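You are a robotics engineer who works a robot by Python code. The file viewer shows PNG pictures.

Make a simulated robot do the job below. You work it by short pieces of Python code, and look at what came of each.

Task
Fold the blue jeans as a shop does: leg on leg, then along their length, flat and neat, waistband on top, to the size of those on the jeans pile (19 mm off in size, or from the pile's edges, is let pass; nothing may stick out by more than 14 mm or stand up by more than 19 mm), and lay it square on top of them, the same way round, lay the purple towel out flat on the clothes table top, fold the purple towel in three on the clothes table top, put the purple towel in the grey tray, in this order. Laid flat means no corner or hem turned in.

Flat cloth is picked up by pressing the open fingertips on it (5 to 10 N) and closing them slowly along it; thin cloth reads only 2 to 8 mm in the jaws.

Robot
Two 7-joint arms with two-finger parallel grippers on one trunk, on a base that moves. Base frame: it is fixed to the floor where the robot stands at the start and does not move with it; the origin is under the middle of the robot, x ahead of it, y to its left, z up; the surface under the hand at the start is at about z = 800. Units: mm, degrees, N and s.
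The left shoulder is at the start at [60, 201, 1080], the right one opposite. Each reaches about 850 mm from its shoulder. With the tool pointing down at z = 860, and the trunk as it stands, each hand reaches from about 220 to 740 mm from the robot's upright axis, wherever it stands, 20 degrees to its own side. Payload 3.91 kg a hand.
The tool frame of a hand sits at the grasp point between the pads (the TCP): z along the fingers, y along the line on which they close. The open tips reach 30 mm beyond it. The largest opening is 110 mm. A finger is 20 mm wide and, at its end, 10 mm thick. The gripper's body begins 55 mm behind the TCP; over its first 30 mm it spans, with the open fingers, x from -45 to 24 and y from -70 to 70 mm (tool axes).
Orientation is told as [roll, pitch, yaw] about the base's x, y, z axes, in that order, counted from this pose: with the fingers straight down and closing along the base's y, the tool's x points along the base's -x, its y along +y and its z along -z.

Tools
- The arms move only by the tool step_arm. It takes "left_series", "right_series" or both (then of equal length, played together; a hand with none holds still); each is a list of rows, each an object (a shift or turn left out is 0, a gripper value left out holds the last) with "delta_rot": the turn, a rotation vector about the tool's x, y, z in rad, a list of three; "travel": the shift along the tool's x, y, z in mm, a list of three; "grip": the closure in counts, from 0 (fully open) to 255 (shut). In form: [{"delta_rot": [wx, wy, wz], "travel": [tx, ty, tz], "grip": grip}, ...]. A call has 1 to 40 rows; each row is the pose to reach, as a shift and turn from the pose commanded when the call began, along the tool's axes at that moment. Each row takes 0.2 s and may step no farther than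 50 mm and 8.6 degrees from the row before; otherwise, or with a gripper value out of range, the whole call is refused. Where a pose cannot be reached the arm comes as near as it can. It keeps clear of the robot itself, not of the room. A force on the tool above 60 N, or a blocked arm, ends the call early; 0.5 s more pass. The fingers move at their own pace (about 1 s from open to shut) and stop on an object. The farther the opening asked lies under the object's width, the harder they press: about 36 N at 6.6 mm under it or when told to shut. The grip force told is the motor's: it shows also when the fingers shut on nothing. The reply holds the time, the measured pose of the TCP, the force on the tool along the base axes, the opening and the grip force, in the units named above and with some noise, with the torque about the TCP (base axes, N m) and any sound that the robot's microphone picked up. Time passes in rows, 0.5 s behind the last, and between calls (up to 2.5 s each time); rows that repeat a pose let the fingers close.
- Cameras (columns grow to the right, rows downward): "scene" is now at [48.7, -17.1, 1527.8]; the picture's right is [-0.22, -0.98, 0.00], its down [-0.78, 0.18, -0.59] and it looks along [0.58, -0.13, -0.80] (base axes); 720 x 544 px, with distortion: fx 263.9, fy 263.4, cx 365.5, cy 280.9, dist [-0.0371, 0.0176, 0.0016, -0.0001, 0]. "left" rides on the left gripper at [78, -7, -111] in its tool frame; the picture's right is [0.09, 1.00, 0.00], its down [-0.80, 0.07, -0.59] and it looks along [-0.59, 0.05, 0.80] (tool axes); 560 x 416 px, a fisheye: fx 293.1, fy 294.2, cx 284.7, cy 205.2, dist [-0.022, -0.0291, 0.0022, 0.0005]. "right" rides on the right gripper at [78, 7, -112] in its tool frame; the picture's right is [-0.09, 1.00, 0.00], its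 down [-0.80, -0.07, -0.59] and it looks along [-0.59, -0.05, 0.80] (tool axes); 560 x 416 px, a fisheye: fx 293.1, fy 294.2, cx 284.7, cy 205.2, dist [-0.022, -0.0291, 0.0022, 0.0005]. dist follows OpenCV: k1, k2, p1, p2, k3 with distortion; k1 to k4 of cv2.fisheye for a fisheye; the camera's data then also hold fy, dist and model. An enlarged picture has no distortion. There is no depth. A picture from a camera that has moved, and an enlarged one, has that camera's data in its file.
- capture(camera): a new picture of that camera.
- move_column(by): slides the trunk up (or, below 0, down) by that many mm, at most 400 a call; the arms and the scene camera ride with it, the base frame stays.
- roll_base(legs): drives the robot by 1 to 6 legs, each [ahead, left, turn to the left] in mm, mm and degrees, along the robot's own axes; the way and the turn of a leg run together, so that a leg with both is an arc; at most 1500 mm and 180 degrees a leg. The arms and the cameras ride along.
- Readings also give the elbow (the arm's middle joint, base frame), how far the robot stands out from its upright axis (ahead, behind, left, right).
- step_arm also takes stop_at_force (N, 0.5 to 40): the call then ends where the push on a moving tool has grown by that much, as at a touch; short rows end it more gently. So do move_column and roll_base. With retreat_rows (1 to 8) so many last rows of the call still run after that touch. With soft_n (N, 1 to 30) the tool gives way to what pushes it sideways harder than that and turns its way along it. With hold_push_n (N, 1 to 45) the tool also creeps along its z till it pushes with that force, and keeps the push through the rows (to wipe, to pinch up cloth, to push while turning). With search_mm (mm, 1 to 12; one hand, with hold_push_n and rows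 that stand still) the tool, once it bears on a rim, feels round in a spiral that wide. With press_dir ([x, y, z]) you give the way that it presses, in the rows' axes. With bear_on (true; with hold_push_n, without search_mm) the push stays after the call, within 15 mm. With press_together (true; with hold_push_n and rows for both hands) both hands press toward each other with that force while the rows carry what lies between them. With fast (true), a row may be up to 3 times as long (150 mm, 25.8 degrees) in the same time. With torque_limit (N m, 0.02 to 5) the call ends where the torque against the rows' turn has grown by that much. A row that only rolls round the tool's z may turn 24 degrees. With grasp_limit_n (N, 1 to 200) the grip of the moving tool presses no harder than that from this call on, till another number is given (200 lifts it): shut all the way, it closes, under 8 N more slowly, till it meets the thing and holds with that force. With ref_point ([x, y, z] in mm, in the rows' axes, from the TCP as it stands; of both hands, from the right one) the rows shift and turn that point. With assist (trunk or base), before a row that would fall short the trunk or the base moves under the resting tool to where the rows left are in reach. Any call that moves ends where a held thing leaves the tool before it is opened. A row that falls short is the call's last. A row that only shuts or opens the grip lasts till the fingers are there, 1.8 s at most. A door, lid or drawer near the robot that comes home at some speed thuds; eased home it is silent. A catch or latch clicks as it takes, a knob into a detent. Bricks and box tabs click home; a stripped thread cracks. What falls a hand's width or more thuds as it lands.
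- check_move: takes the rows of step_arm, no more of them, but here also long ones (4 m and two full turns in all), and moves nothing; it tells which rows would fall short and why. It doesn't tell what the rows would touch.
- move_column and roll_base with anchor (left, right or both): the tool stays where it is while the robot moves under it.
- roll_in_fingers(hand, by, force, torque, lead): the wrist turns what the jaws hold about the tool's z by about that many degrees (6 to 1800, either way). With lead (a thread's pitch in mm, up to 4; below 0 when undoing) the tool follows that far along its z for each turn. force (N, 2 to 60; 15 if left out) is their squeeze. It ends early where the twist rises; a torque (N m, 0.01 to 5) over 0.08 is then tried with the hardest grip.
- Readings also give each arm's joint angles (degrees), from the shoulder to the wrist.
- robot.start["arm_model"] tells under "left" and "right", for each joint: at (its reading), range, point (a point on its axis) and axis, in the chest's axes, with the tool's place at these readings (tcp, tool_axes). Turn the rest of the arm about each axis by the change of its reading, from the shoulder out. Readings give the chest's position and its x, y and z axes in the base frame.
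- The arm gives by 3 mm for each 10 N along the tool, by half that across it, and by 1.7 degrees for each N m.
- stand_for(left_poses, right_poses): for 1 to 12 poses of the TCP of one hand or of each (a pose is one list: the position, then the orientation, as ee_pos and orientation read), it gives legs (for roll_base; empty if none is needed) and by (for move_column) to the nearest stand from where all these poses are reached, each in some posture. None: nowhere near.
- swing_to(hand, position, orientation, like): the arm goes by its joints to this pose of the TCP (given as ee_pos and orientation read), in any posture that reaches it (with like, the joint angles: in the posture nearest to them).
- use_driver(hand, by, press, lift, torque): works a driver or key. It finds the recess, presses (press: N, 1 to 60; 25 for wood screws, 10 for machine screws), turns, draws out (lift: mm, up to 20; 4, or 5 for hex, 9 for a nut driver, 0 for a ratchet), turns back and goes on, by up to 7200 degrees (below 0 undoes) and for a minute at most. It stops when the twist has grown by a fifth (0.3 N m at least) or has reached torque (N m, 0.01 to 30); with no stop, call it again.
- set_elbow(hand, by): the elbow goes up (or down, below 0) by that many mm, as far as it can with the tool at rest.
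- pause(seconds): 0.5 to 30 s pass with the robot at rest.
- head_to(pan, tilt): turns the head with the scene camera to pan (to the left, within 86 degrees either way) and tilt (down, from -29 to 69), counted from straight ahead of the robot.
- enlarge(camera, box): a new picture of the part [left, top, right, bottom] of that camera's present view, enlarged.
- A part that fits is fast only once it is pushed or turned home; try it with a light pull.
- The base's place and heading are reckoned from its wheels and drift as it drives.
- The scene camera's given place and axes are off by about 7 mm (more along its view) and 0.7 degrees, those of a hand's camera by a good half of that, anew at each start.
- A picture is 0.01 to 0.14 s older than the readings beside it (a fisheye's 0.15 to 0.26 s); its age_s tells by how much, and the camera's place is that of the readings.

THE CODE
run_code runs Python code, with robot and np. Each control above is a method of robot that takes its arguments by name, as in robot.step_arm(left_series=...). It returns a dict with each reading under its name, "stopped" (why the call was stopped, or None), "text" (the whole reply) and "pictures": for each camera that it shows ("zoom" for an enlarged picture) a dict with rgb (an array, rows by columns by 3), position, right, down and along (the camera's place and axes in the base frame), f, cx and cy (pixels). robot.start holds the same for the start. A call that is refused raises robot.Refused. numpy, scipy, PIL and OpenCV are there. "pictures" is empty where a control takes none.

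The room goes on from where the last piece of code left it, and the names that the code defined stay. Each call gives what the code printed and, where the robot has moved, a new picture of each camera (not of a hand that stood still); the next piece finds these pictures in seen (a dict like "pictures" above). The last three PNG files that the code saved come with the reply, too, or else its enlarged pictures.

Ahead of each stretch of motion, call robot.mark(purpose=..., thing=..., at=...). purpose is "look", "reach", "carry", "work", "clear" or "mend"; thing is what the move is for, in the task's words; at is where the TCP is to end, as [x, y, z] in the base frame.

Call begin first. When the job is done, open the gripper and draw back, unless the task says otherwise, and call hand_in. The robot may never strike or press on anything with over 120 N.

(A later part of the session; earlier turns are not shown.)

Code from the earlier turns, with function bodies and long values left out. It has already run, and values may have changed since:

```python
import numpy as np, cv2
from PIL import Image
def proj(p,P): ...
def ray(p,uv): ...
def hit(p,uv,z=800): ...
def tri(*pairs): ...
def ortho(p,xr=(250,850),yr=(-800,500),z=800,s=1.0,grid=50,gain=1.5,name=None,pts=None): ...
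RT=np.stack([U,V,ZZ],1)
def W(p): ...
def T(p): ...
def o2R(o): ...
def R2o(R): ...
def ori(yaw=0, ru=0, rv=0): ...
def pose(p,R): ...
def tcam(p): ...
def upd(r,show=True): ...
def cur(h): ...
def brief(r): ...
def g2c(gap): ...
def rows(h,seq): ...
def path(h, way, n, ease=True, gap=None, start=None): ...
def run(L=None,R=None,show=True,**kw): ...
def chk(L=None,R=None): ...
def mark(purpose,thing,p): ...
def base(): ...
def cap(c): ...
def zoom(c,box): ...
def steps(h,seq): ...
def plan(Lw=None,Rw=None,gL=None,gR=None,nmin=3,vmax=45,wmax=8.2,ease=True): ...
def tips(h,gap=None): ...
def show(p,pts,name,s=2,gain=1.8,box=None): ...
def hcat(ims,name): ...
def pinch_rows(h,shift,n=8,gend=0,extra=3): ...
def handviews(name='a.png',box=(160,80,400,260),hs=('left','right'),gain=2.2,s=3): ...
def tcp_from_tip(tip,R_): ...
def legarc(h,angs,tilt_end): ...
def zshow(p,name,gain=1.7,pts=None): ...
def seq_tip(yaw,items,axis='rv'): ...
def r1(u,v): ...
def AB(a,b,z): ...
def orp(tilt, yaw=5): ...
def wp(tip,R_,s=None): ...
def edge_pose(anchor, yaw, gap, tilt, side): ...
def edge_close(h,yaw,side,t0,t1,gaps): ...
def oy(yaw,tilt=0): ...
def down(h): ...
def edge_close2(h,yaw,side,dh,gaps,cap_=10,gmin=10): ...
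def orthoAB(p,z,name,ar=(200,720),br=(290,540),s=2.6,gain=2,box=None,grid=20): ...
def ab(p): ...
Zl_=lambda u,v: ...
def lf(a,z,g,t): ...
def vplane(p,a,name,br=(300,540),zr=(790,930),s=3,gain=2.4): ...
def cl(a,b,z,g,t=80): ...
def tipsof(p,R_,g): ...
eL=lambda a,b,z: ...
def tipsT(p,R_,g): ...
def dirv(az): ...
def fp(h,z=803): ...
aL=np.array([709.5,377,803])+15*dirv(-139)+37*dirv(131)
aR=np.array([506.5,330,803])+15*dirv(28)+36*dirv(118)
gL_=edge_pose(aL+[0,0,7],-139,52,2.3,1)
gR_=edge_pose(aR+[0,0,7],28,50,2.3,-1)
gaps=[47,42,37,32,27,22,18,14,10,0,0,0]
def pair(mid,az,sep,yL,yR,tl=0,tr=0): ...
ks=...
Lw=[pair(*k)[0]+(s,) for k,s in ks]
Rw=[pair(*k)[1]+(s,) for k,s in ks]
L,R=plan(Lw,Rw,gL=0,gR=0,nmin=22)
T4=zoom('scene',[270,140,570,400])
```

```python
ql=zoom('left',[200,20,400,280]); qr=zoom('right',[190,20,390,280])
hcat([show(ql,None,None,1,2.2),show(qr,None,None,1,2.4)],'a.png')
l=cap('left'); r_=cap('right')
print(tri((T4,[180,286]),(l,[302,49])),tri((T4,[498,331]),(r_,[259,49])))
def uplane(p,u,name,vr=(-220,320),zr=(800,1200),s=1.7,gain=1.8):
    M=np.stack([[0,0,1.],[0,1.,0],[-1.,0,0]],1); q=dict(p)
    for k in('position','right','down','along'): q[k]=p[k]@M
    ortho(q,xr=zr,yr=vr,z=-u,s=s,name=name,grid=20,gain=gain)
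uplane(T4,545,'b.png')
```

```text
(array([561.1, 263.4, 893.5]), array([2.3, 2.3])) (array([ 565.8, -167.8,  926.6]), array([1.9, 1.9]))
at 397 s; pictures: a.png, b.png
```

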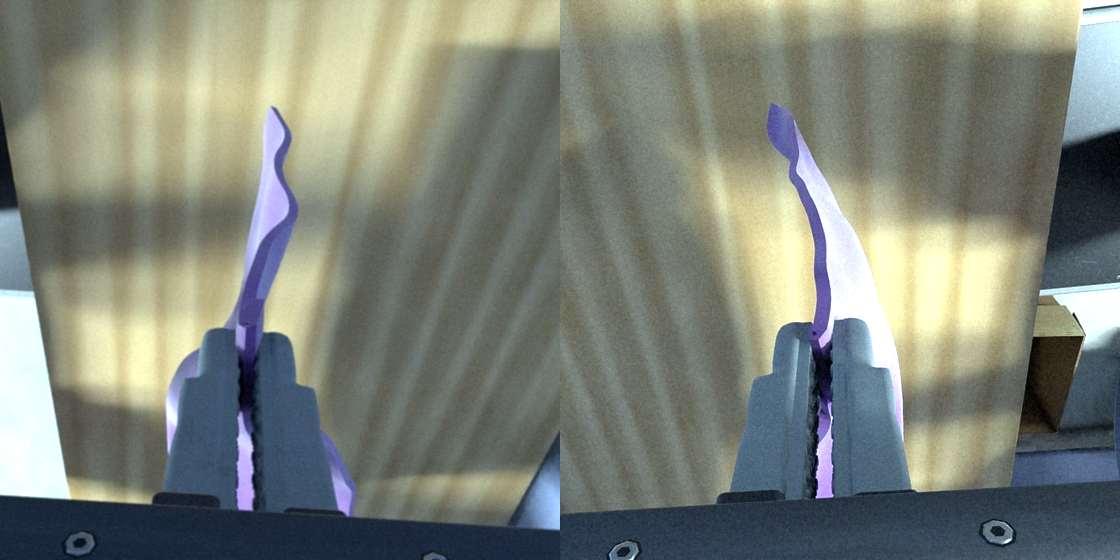

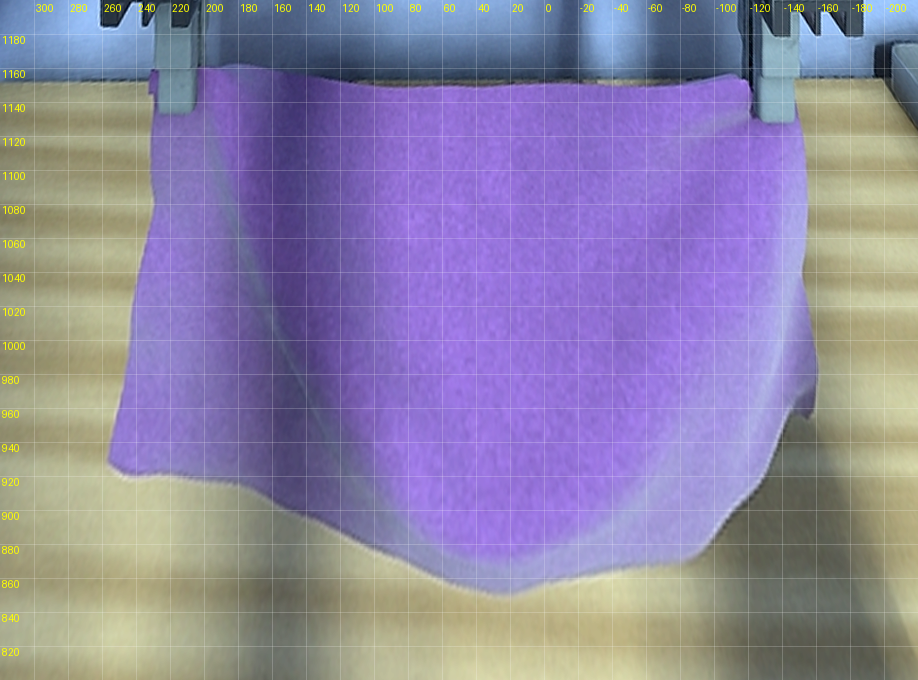

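```python
a,b=pair([425,50,1090],90,392,-90,90)
L,R=plan([a],[b],gL=0,gR=0,nmin=9); chk(L,R)
mark('carry','purple towel',L[-1][0])
r=run(L,R)
T4=zoom('scene',[270,170,600,430]); zshow(T4,'a.png',1.8)
ql=zoom('left',[200,20,400,280]); qr=zoom('right',[190,20,390,280])
hcat([show(ql,None,None,1,2.2),show(qr,None,None,1,2.4)],'b.png')
```

```text
every row is in reach
t 399.7 stopped: None
  left [ 424.7  245.5 1119.9] ypr [-90.   -0.1   0.1] F [-0.2 -0.7 -0.1] gap 4.5 gf 25.3 q [37, 1, 56, 110, -20, 77, -66]
  right [ 425.3 -146.1 1120.4] ypr [90.1 -0.1 -0.1] F [0.4 0.1 0. ] gap 4.5 gf 22.8 q [10, -1, 27, 112, -19, 76, -67]
  > left joints allow a turn about the tool's z of: [100.0, -230.0]
  > right joints allow a turn about the tool's z of: [240.0, -100.0]
  > stops so far: 2, the hardest at 65 N
at 400 s; pictures: scene, right, left, a.png, b.png
```

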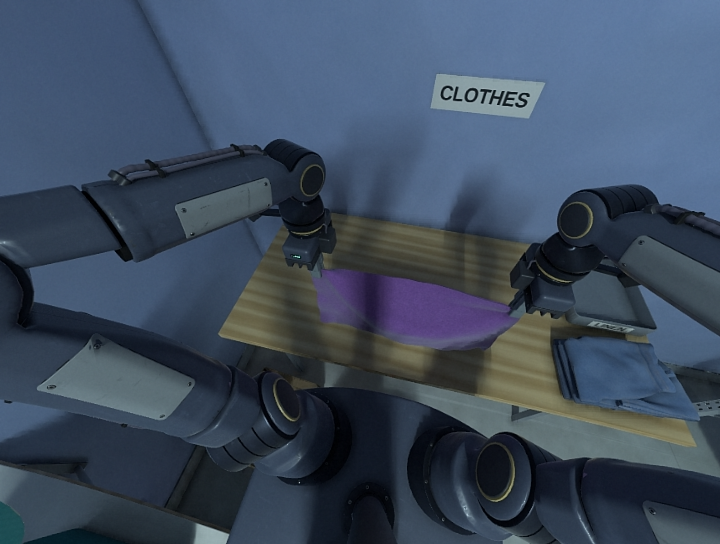

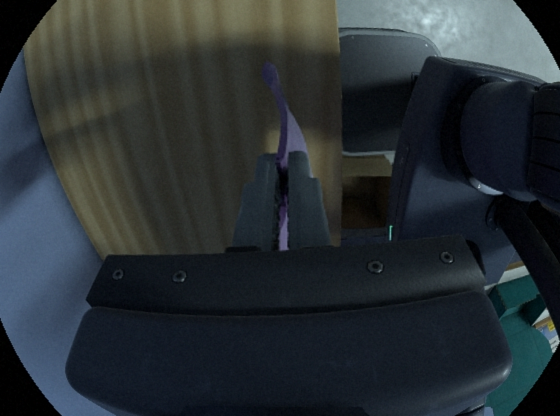

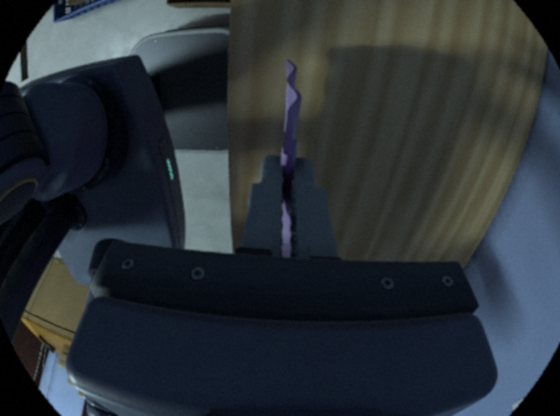

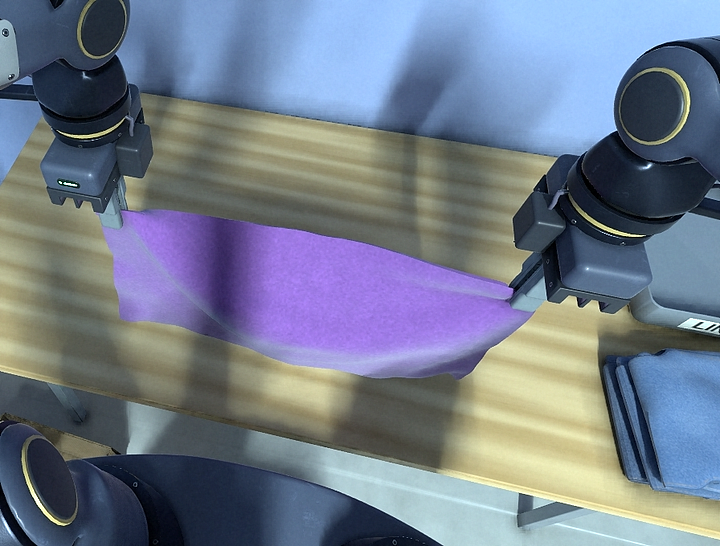

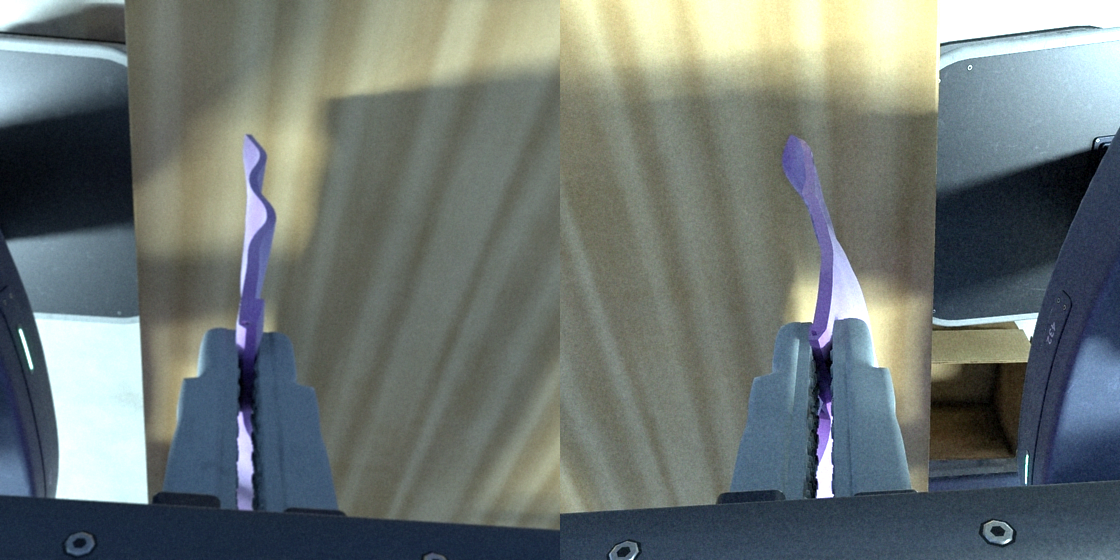

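```python
ks=[(([392,50,1062],90,404,-90,90),0.16),(([420,50,1030],90,410,-90,90),0.28),(([560,50,925],90,412,-90,90),0.6),(([670,50,835],90,412,-90,90),0.87),(([706,50,812],90,412,-90,90),1.0)]
Lw=[pair(*k)[0]+(s,) for k,s in ks]; Rw=[pair(*k)[1]+(s,) for k,s in ks]
L,R=plan(Lw,Rw,gL=0,gR=0,nmin=22); chk(L,R)
mark('work','purple towel',L[-1][0])
r=run(L,R)
T4=zoom('scene',[290,180,560,400]); zshow(T4,'a.png',1.8)
ortho(T4,xr=(380,800),yr=(-260,340),z=803,s=1.7,name='b.png',gain=1.8,grid=20)
handviews('c.png',box=(120,20,440,260),s=2)
```

```text
every row is in reach
t 405.5 stopped: None
  left [707.  256.9 842. ] ypr [-90.   -0.1   0.2] F [-0.5 -0.7  0.4] gap 4.5 gf 25.3 q [17, 69, 35, 60, -58, 68, -64]
  right [ 705.1 -154.9  842. ] ypr [90.   0.3  0.1] F [-0.2  0.3  0.9] gap 4.5 gf 22.5 q [11, 63, 17, 64, -41, 60, -69]
  > left joints allow a turn about the tool's z of: [110.0, -280.0]
  > right joints allow a turn about the tool's z of: [280.0, -110.0]
  > stops so far: 2, the hardest at 65 N
at 405 s; pictures: scene, right, left, a.png, b.png, c.png
```

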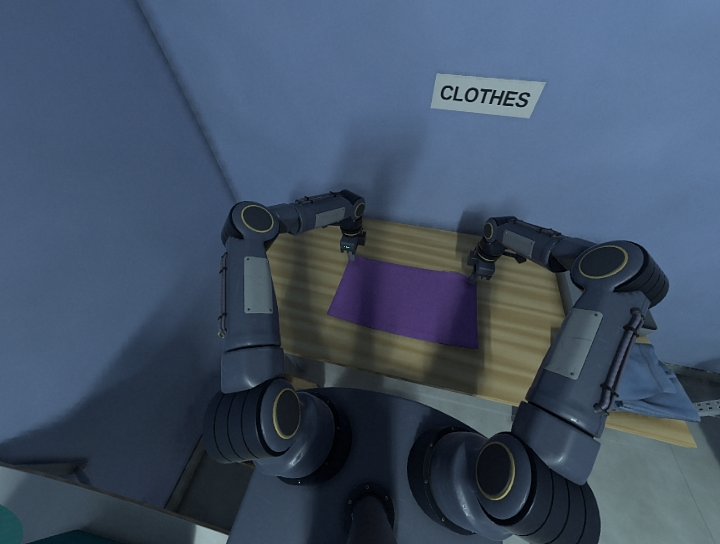

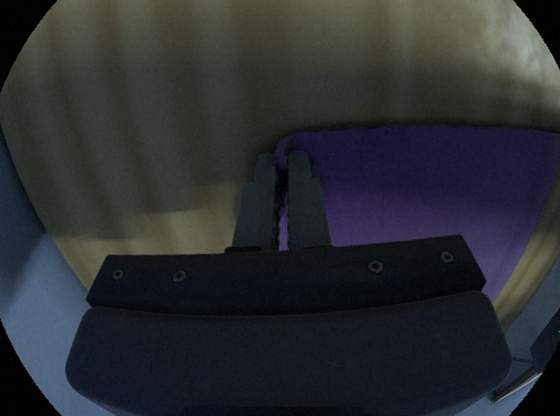

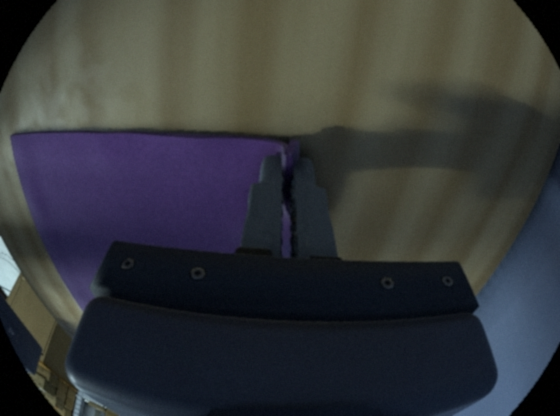

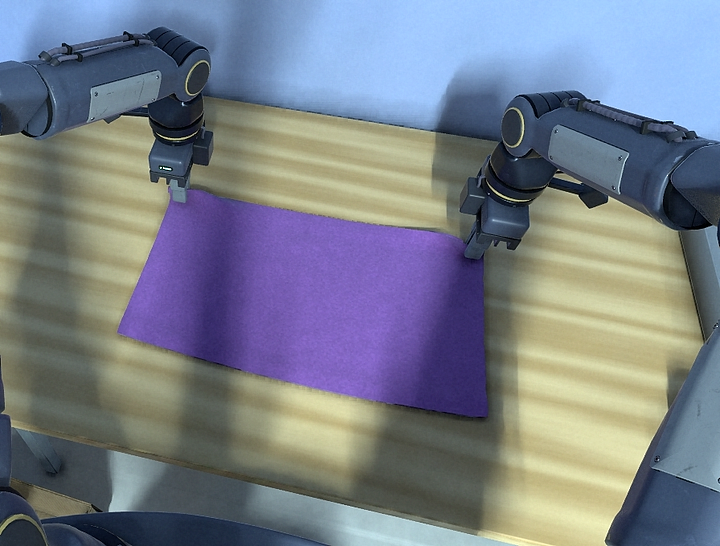

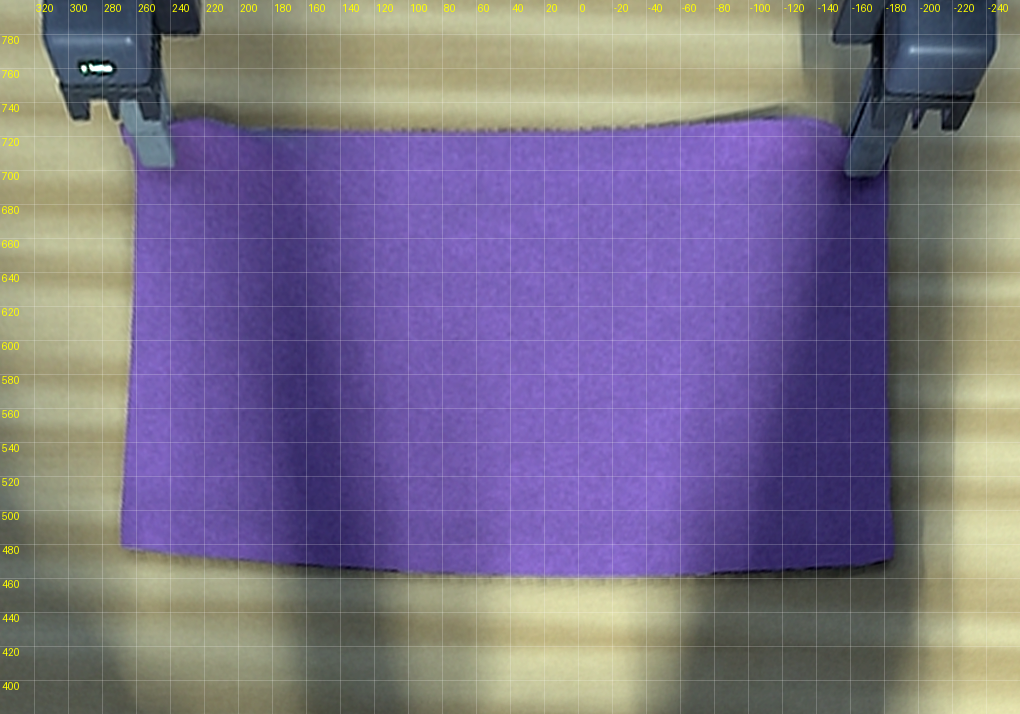

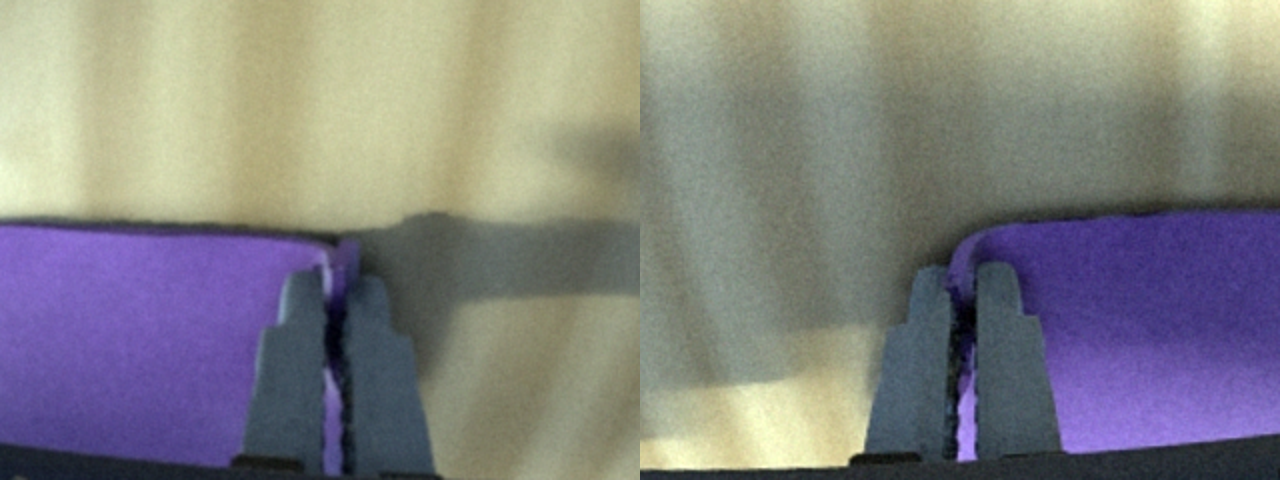

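```python
def seqo(v,yaw,side):
    out=[]
    for u,dv,z,g in [(704,2,808,0),(703,4,805,0),(703,4,804.5,8),(703,4,804.5,18),(703,4,804.5,30),(703,4,804.5,42),(703,4,804.5,54),(703,4,804.5,54)]:
        out.append(edge_pose([u,v+np.sign(v)*dv,z],yaw,max(g,5),0,side)+(g,))
    return out
L=seqo(256.5,-90,1); R=seqo(-155.5,90,-1)
print(tipsT(*L[-1]),tipsT(*R[-1]))
mark('clear','purple towel',L[-1][0])
r=run(L,R)
T4=zoom('scene',[290,180,560,400]); ortho(T4,xr=(380,800),yr=(-260,340),z=803,s=1.7,name='b.png',gain=1.8,grid=20)
handviews('c.png',box=(120,20,440,260),s=2)
```

```text
[[703. 260. 804.]
 [757. 260. 804.]] [[ 757. -160.  804.]
 [ 703. -160.  804.]]
t 407.3 stopped: None
  left [729.6 261.2 835. ] ypr [-89.9  -0.1  -0.2] F [-0.7 -0.6  0.8] gap 54.3 gf 0.2 q [15, 73, 34, 52, -58, 70, -68]
  right [ 730.3 -159.5  834.5] ypr [89.8 -0.3  0.4] F [-0.2 -0.1  1. ] gap 54.3 gf 0.1 q [10, 68, 17, 54, -41, 64, -72]
  > left joints allow a turn about the tool's z of: [100.0, -270.0]
  > right joints allow a turn about the tool's z of: [270.0, -100.0]
  > stops so far: 2, the hardest at 65 N
at 407 s; pictures: scene, right, left, b.png, c.png
```

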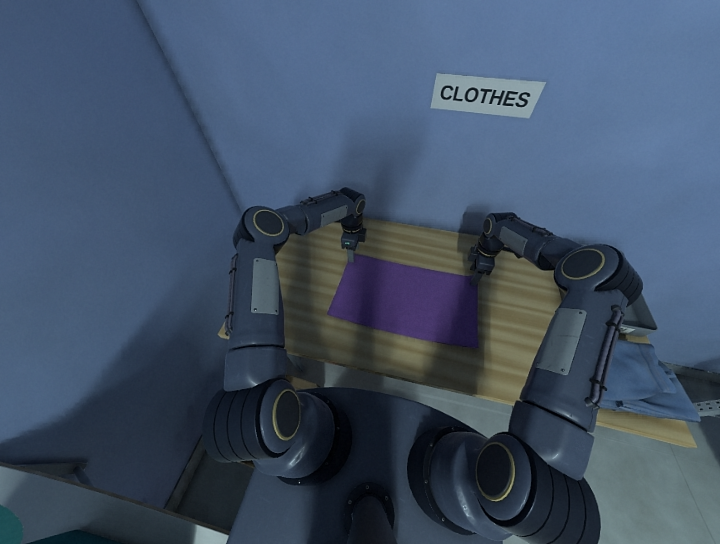

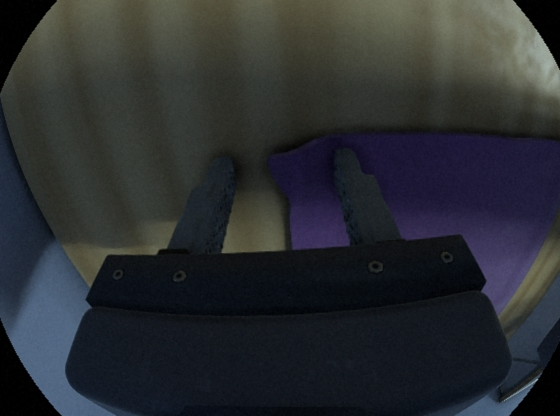

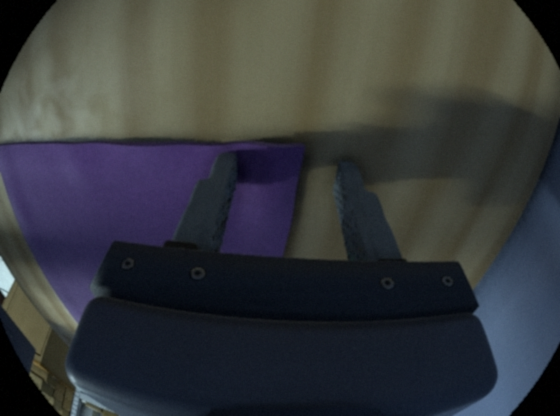

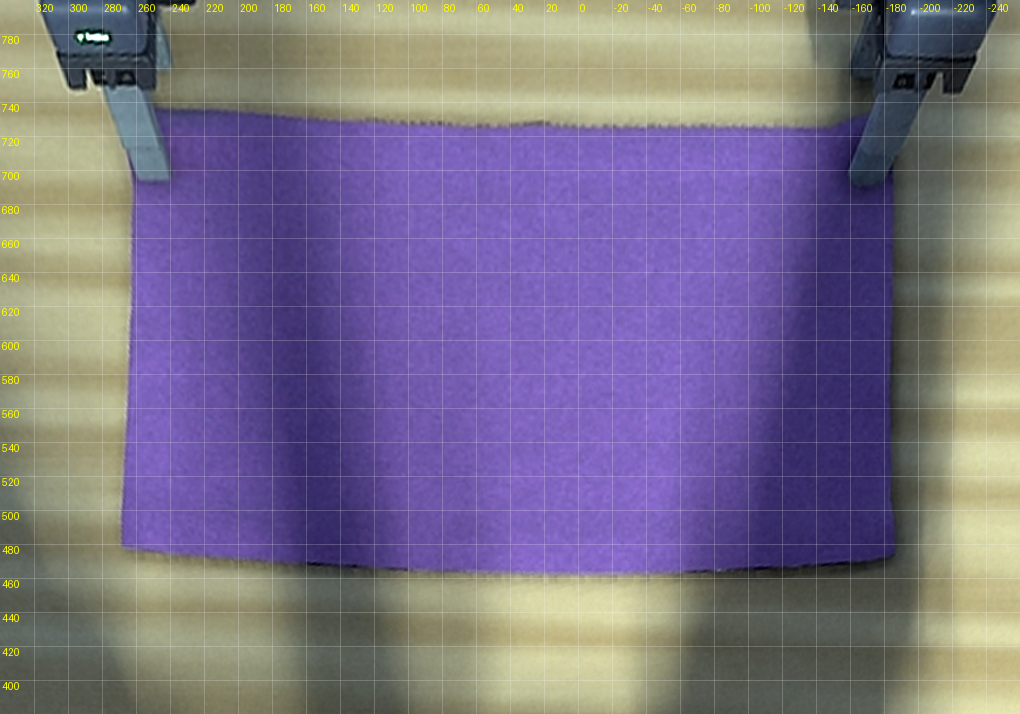

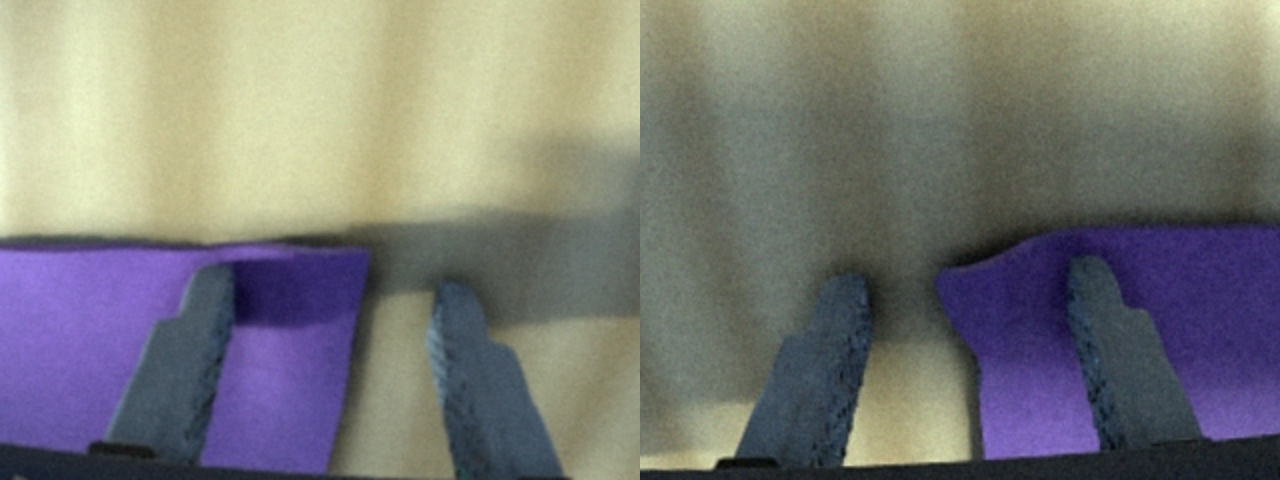

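```python
eR=lambda u,v,z: edge_pose([u,v,z],90,54,-3,-1)
print(tipsT(*eR(730,-161,802),54))
Rw=[eR(706,-160,812)+(0.25,),eR(724,-161,815)+(0.55,),eR(730,-161,801.5)+(1.0,)]
R=path('right',Rw,7,gap=None); R=R+[R[-1]]*3
pl,Rl_=cur('left'); L=path('left',[(pl+[0,0,40],Rl_)],10)
mark('work','purple towel',R[-1][0])
r=run(L,R)
R=path('right',[eR(728,-160,845)],4)
mark('clear','purple towel',R[-1][0])
r=run(R=R)
T4=zoom('scene',[290,180,560,400]); ortho(T4,xr=(380,800),yr=(-260,340),z=803,s=1.7,name='b.png',gain=1.8,grid=20)
handviews('c.png',box=(120,20,440,260),s=2)
```

```text
[[ 784. -161.  805.]
 [ 730. -161.  802.]]
t 409.6 stopped: None
  left [729.8 260.3 874.8] ypr [-89.9  -0.1  -0.3] F [ 0.2 -0.5  0. ] gap 54.3 gf 0.1 q [14, 69, 36, 53, -57, 74, -68]
  right [ 755.4 -161.   835.1] ypr [90.2  0.1 -3. ] F [-0.6 -0.3  6.3] gap 54.3 gf 0.3 q [10, 70, 17, 49, -41, 63, -75]
  > left joints allow a turn about the tool's z of: [100.0, -270.0]
  > right joints allow a turn about the tool's z of: [270.0, -100.0]
  > stops so far: 2, the hardest at 65 N
t 410.8 stopped: None
  left [730.1 260.5 874.7] ypr [-89.9  -0.1  -0.3] F [ 0.  -0.6  0.1] gap 54.3 gf 0.1 q [14, 69, 36, 53, -57, 74, -68]
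  right [ 753.3 -160.2  873.6] ypr [90.2  0.  -3.3] F [ 0.2 -0.2  0.1] gap 54.3 gf 0.1 q [9, 66, 17, 51, -40, 65, -74]
  > right joints allow a turn about the tool's z of: [270.0, -100.0]
  > stops so far: 2, the hardest at 65 N
at 411 s; pictures: scene, right, left, b.png, c.png
```

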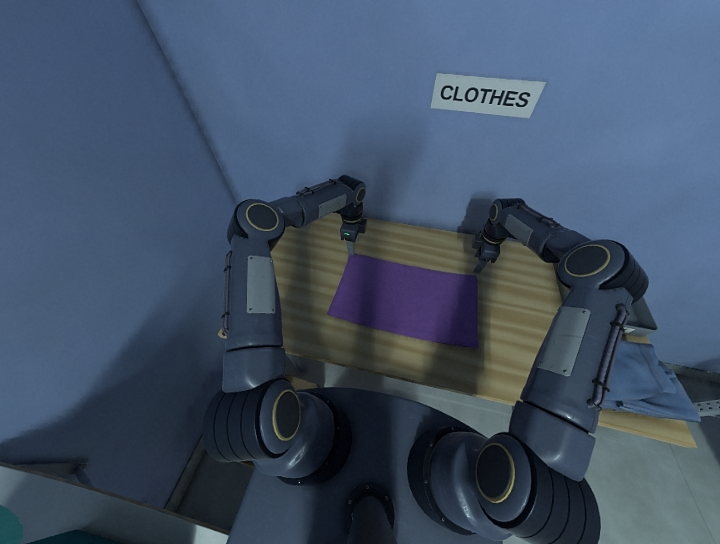

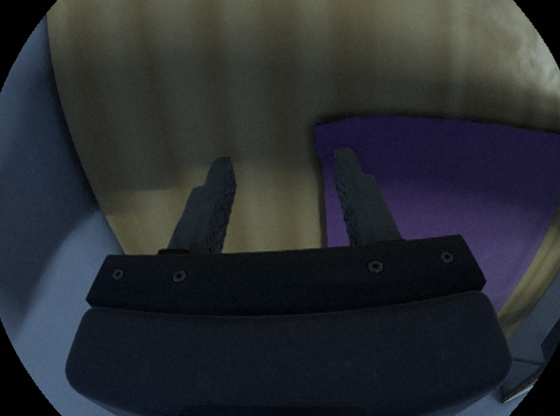

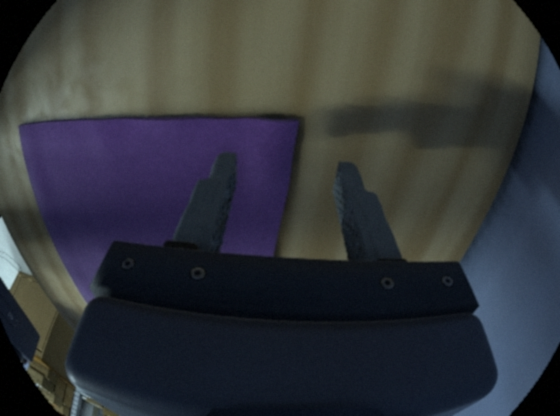

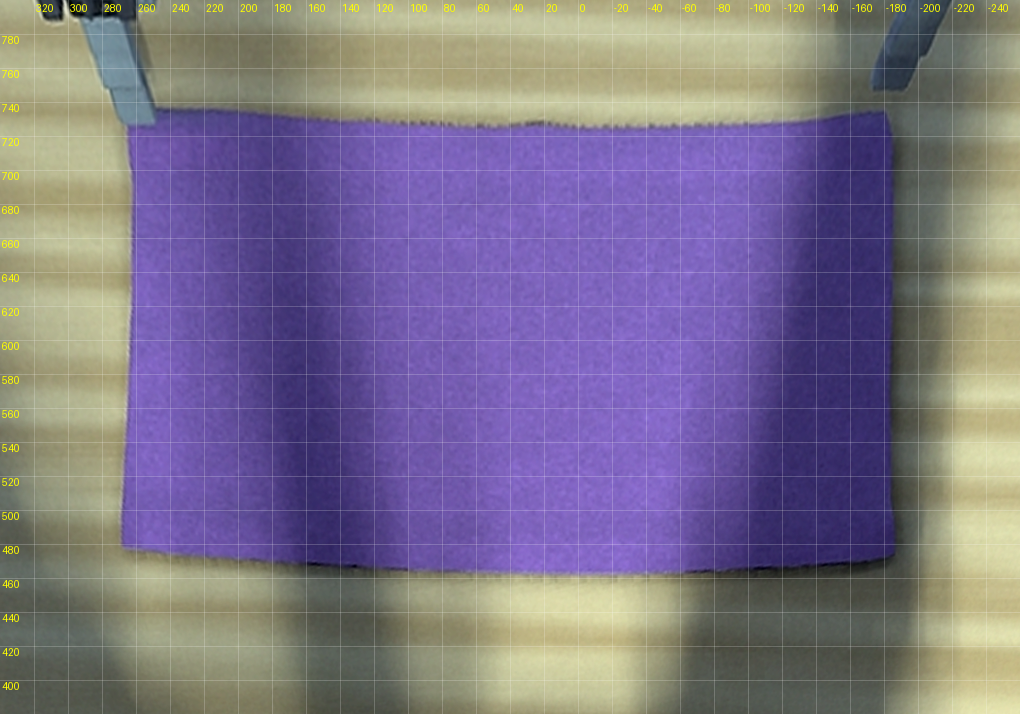

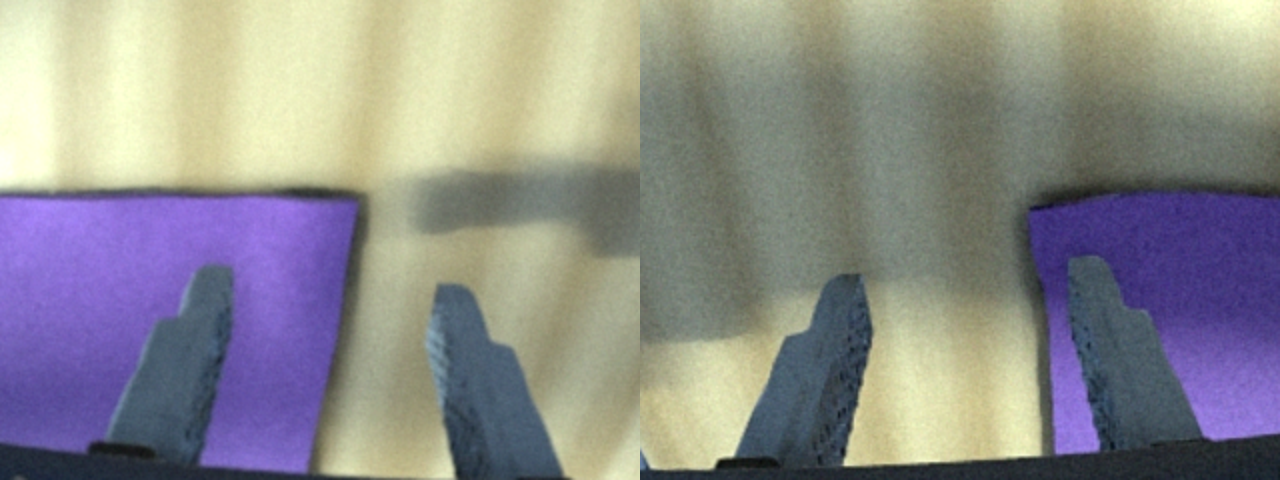

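```python
def tmask(im):
    f=im.astype(float); return (f[...,2]>1.15*f[...,1]+3)&(f[...,0]>1.02*f[...,1])
def outline(p,xr,yr,z=803,s=1.0):
    raw=ortho(p,xr=xr,yr=yr,z=z,s=s,grid=0); m=tmask(cv2.GaussianBlur(raw,(0,0),0.8))
    n,lab,st,_=cv2.connectedComponentsWithStats(m.astype(np.uint8)); m=lab==(1+np.argmax(st[1:,4]))
    us=np.arange(xr[1],xr[0],-1/s); vs=np.arange(yr[1],yr[0],-1/s)
    return m,us,vs
def ext_u(o,v):
    m,us,vs=o; c=m[:,np.argmin(abs(vs-v))]; return (us[c].min(),us[c].max()) if c.any() else None
def ext_v(o,u):
    m,us,vs=o; c=m[np.argmin(abs(us-u))]; return (vs[c].min(),vs[c].max()) if c.any() else None
ql=cap('left'); qr=cap('right')
oS=outline(T4,(400,800),(-260,340)); oL=outline(ql,(400,800),(100,340)); oR=outline(qr,(400,800),(-260,0))
for u in(490,520,600,680,720): print(u,ext_v(oS,u),ext_v(oL,u),ext_v(oR,u))
for v in(260,240,200,126,50,-24,-100,-140,-165): print(v,ext_u(oS,v),ext_u(oL,v),ext_u(oR,v))
```

```text
490 (np.float64(-186.0), np.float64(268.0)) (np.float64(101.0), np.float64(276.0)) (np.float64(-149.0), np.float64(0.0))
520 (np.float64(-184.0), np.float64(267.0)) (np.float64(101.0), np.float64(275.0)) (np.float64(-174.0), np.float64(0.0))
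600 (np.float64(-184.0), np.float64(263.0)) (np.float64(148.0), np.float64(273.0)) (np.float64(-174.0), np.float64(-62.0))
680 (np.float64(-185.0), np.float64(262.0)) (np.float64(236.0), np.float64(273.0)) (np.float64(-174.0), np.float64(-98.0))
720 (np.float64(-184.0), np.float64(265.0)) (np.float64(147.0), np.float64(274.0)) (np.float64(-172.0), np.float64(-57.0))
260 (np.float64(477.0), np.float64(726.0)) (np.float64(476.0), np.float64(738.0)) (np.float64(458.0), np.float64(546.0))
240 (np.float64(475.0), np.float64(736.0)) (np.float64(475.0), np.float64(738.0)) (np.float64(458.0), np.float64(546.0))
200 (np.float64(472.0), np.float64(735.0)) (np.float64(474.0), np.float64(735.0)) (np.float64(458.0), np.float64(546.0))
126 (np.float64(466.0), np.float64(729.0)) (np.float64(469.0), np.float64(552.0)) (np.float64(458.0), np.float64(546.0))
50 (np.float64(464.0), np.float64(725.0)) (np.float64(469.0), np.float64(532.0)) (np.float64(458.0), np.float64(546.0))
-24 (np.float64(463.0), np.float64(725.0)) (np.float64(469.0), np.float64(532.0)) (np.float64(459.0), np.float64(566.0))
-100 (np.float64(465.0), np.float64(727.0)) (np.float64(469.0), np.float64(532.0)) (np.float64(462.0), np.float64(731.0))
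-140 (np.float64(467.0), np.float64(730.0)) (np.float64(469.0), np.float64(532.0)) (np.float64(485.0), np.float64(733.0))
-165 (np.float64(470.0), np.float64(733.0)) (np.float64(469.0), np.float64(532.0)) (np.float64(497.0), np.float64(737.0))
at 411 s; pictures: none, as the robot has not moved
```

```python
gL_=edge_pose([722,238,811],0,50,2.3,1); gR_=edge_pose([493,240,811],0,50,2.3,1)
print(tipsT(*gL_,50),tipsT(*gR_,50))
Lw=[wp([726,266,895],oy(-55,0),0.4),(gL_[0]+[0,0,35],gL_[1],0.85),gL_+(1.0,)]
Rw=[wp([640,0,900],oy(55,0),0.4),(gR_[0]+[0,-4,38],gR_[1],0.86),gR_+(1.0,)]
L,R=plan(Lw,Rw,gL=50,gR=50,nmin=16,vmax=48); print(len(L)); chk(L,R)
```

```text
[[722. 238. 811.]
 [722. 288. 809.]] [[493. 240. 811.]
 [493. 290. 809.]]
31
every row is in reach
at 411 s; pictures: scene
```

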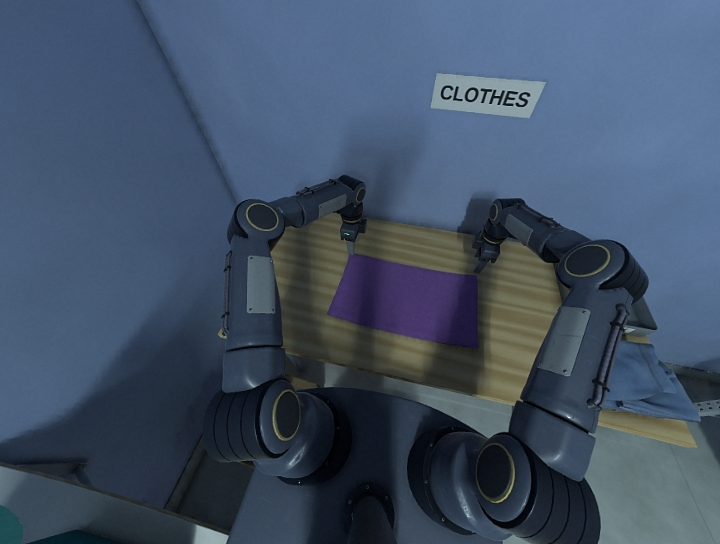

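```python
mark('reach','purple towel',gL_[0])
r=run(L,R)
ql=cap('left'); qr=cap('right')
ortho(ql,xr=(650,790),yr=(190,330),z=803,s=4,name='a.png',gain=2.2,grid=10,pts=fp('left'))
ortho(qr,xr=(430,570),yr=(190,330),z=803,s=4,name='b.png',gain=2.6,grid=10,pts=fp('right'))
hcat([Image.open('a.png').copy(),Image.open('b.png').copy()],'b.png')
```

```text
t 418.0 stopped: None
  left [721.3 264.3 840. ] ypr [-0.1 -2.3  0.2] F [-0.  -0.5  0.6] gap 50.4 gf 0.0 q [13, 69, 25, 55, -46, 66, 18]
  right [495.  266.9 839.8] ypr [ 0.1 -2.5 -0.2] F [ 0.2 -0.5  0.2] gap 50.1 gf 0.0 q [-47, 77, 2, 66, -21, 55, 63]
  > left joints allow a turn about the tool's z of: [190.0, -180.0]
  > right joints allow a turn about the tool's z of: [140.0, -250.0]
  > stops so far: 2, the hardest at 65 N
at 418 s; pictures: scene, right, left, a.png, b.png
```

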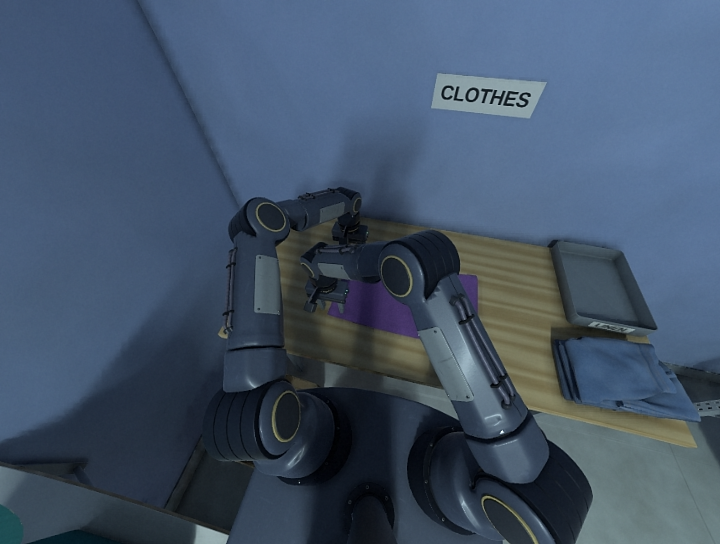

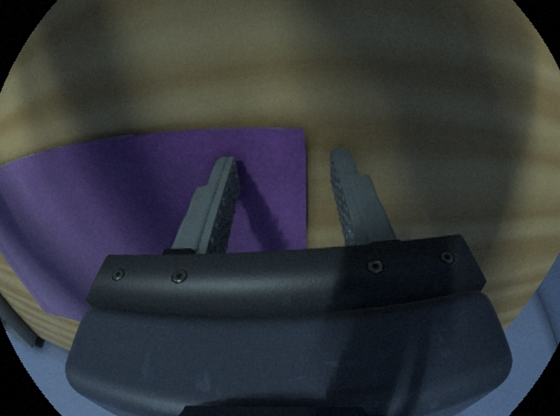

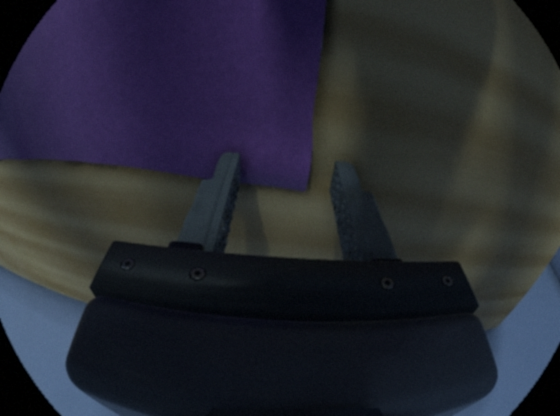

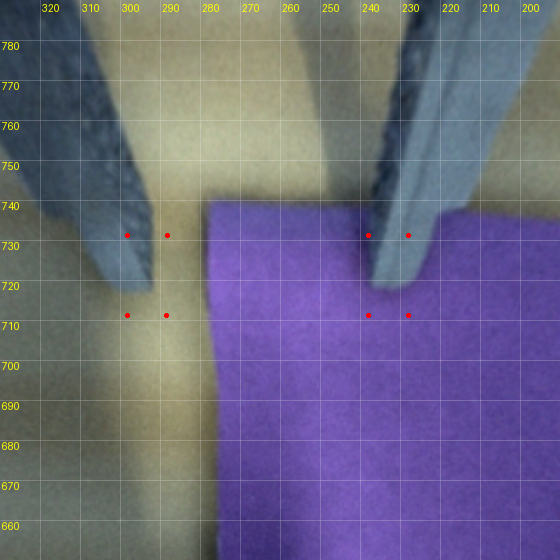

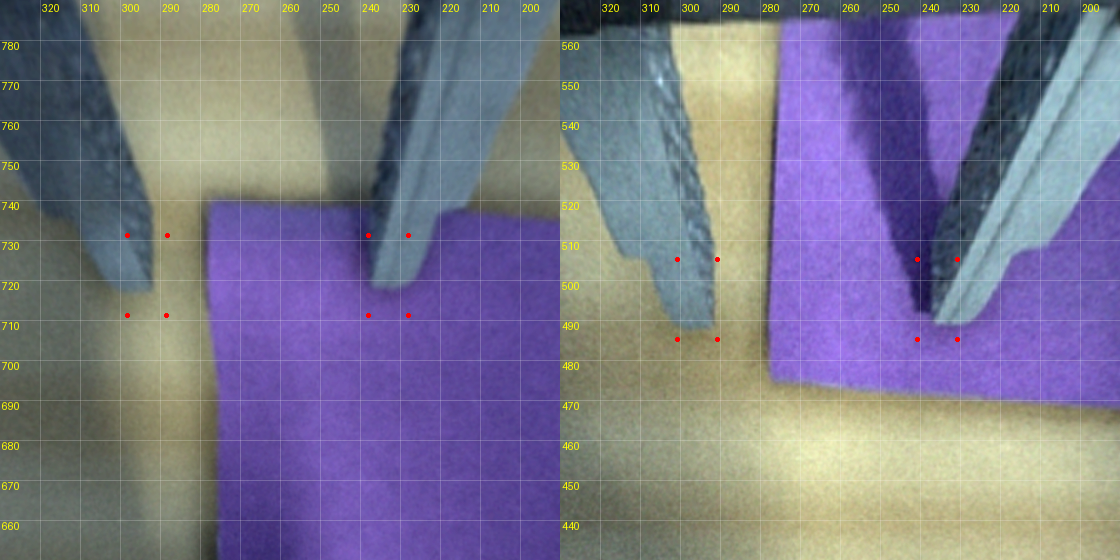

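```python
gL_=edge_pose([723,242,807],0,50,2.3,1); gR_=edge_pose([489,241,807],0,50,2.3,1)
mark('work','purple towel',gL_[0])
r=run([gL_+(None,)]*6,[gR_+(None,)]*6,hold_push_n=7)
gaps=[45,40,35,30,25,20,15,10,0,0,0]
L=edge_close2('left',0,1,2.3,gaps,cap_=7); R=edge_close2('right',0,1,2.3,gaps,cap_=7)
r=run(L,R,hold_push_n=7)
handviews('a.png')
def tipc(h):
    p,R_=cur(h); return p+30*(RT.T@R_)[:,2]
print(tipc('left'),tipc('right'))
```

```text
t 419.4 stopped: None
  left [723.6 267.7 832. ] ypr [-0.1 -2.5 -0.2] F [-1.4  0.4  7.2] gap 50.4 gf 0.1 q [13, 70, 24, 54, -46, 65, 17]
  right [488.9 267.6 832.2] ypr [-0.4 -2.2 -0.2] F [ 1.5 -0.3  6.6] gap 50.4 gf 0.5 q [-47, 78, 2, 67, -21, 54, 64]
  > left joints allow a turn about the tool's z of: [190.0, -180.0]
  > right joints allow a turn about the tool's z of: [140.0, -250.0]
  > stops so far: 2, the hardest at 65 N
t 422.0 stopped: None
  left [723.6 250.4 832.4] ypr [ 0.3 -6.3 -0.3] F [0.5 0.6 6.7] gap 4.5 gf 21.8 q [13, 70, 26, 54, -44, 64, 17]
  right [489.  250.2 832.5] ypr [-0.  -6.2  0.3] F [0.6 1.5 6.2] gap 4.8 gf 24.6 q [-47, 78, 0, 67, -21, 57, 64]
  > left joints allow a turn about the tool's z of: [190.0, -180.0]
  > right joints allow a turn about the tool's z of: [140.0, -250.0]
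  > stops so far: 2, the hardest at 65 N
[723.79244249 247.06747776 802.58158009] [488.82372948 246.97176472 802.67587991]
at 422 s; pictures: scene, right, left, a.png
```

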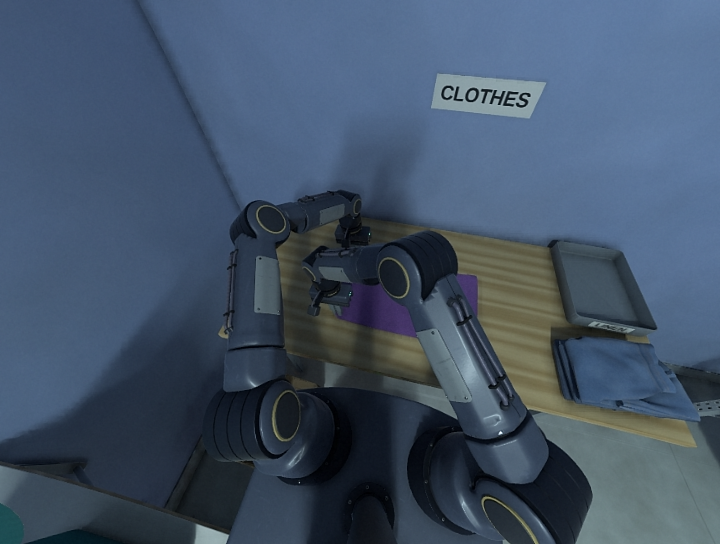

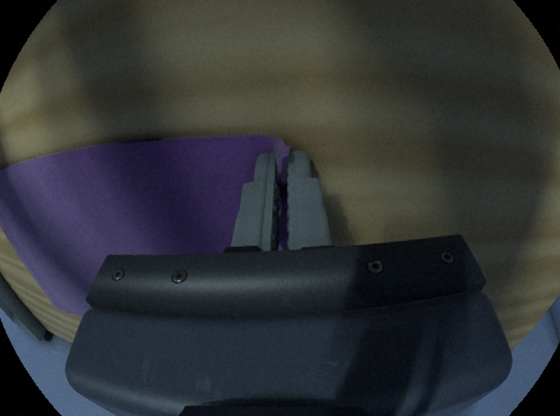

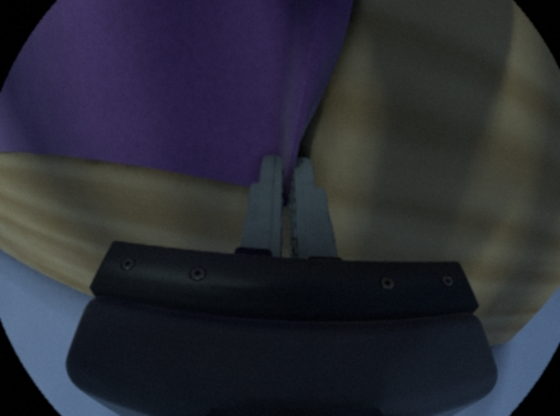

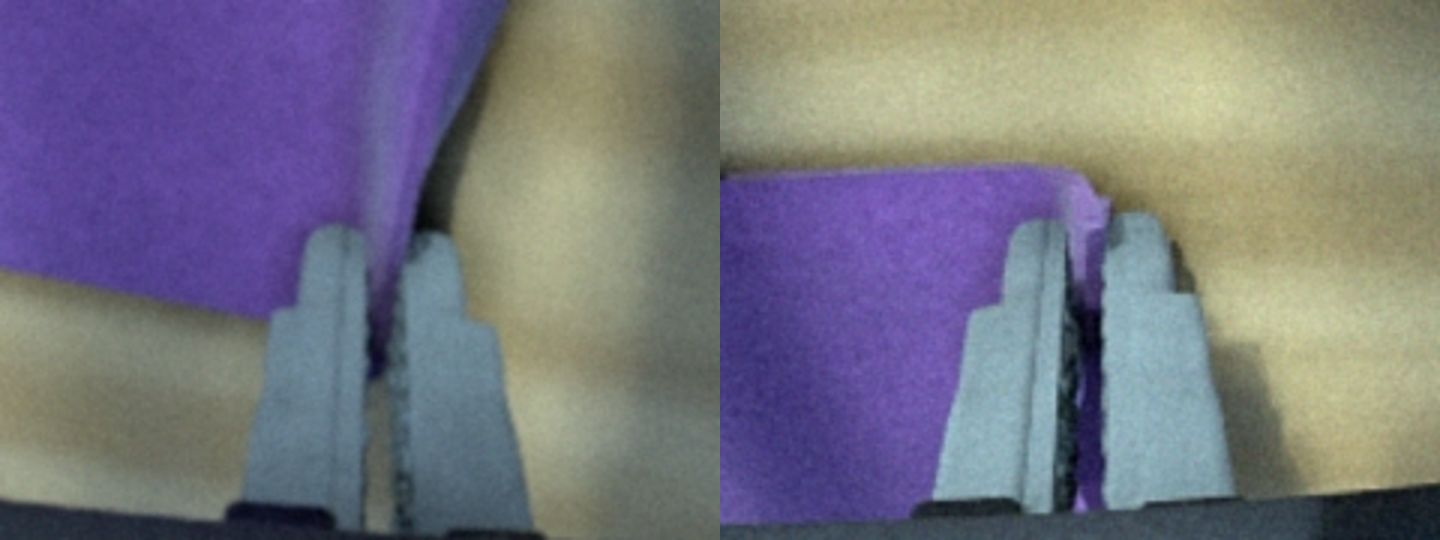

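```python
def foldarc(h,v1,du,z1,H,t1,n=20,t0=None):
    a=tipc(h); t0=t0 if t0 is not None else 0; out=[]
    c=(a[1]+v1)/2; rr=(a[1]-v1)/2
    for i in range(1,n+1):
        s=i/n; s=s-0.55*np.sin(2*np.pi*s)/(2*np.pi); th=np.pi*s
        v=c+rr*(0.75*np.cos(th)+0.25*(1-2*s)); z=a[2]+(z1-a[2])*s+H*np.sin(th)
        t=t0+(t1-t0)*s**1.5
        R_=oy(0,t); out.append((tcp_from_tip([a[0]+du*(3*s*s-2*s**3),v,z],R_),R_,0))
    return out
L=foldarc('left',19,-10,812,88,35,t0=-6.3); R=foldarc('right',19,-11,812,88,35,t0=-6.3)
print(steps('left',L)); chk(L,R); print(tipsT(L[-1][0],L[-1][1],25))
```

```text
[np.float64(26.810753295508448), np.float64(3.6118743215967086)]
left hand would fall short: row 16, 17, 18, 19, 20 (row 16: joint 4 at its end (1 is at the shoulder); short by 15.0 mm and 3.0 degrees; no clear posture reaches the last pose from here; it does with the base 0.0 mm ahead and -200.0 to the left and the trunk moved by -150.0; with assist the robot looks for a place from which the rows are in reach)
[[714.   9. 805.]
 [714.  29. 819.]]
at 422 s; pictures: scene
```

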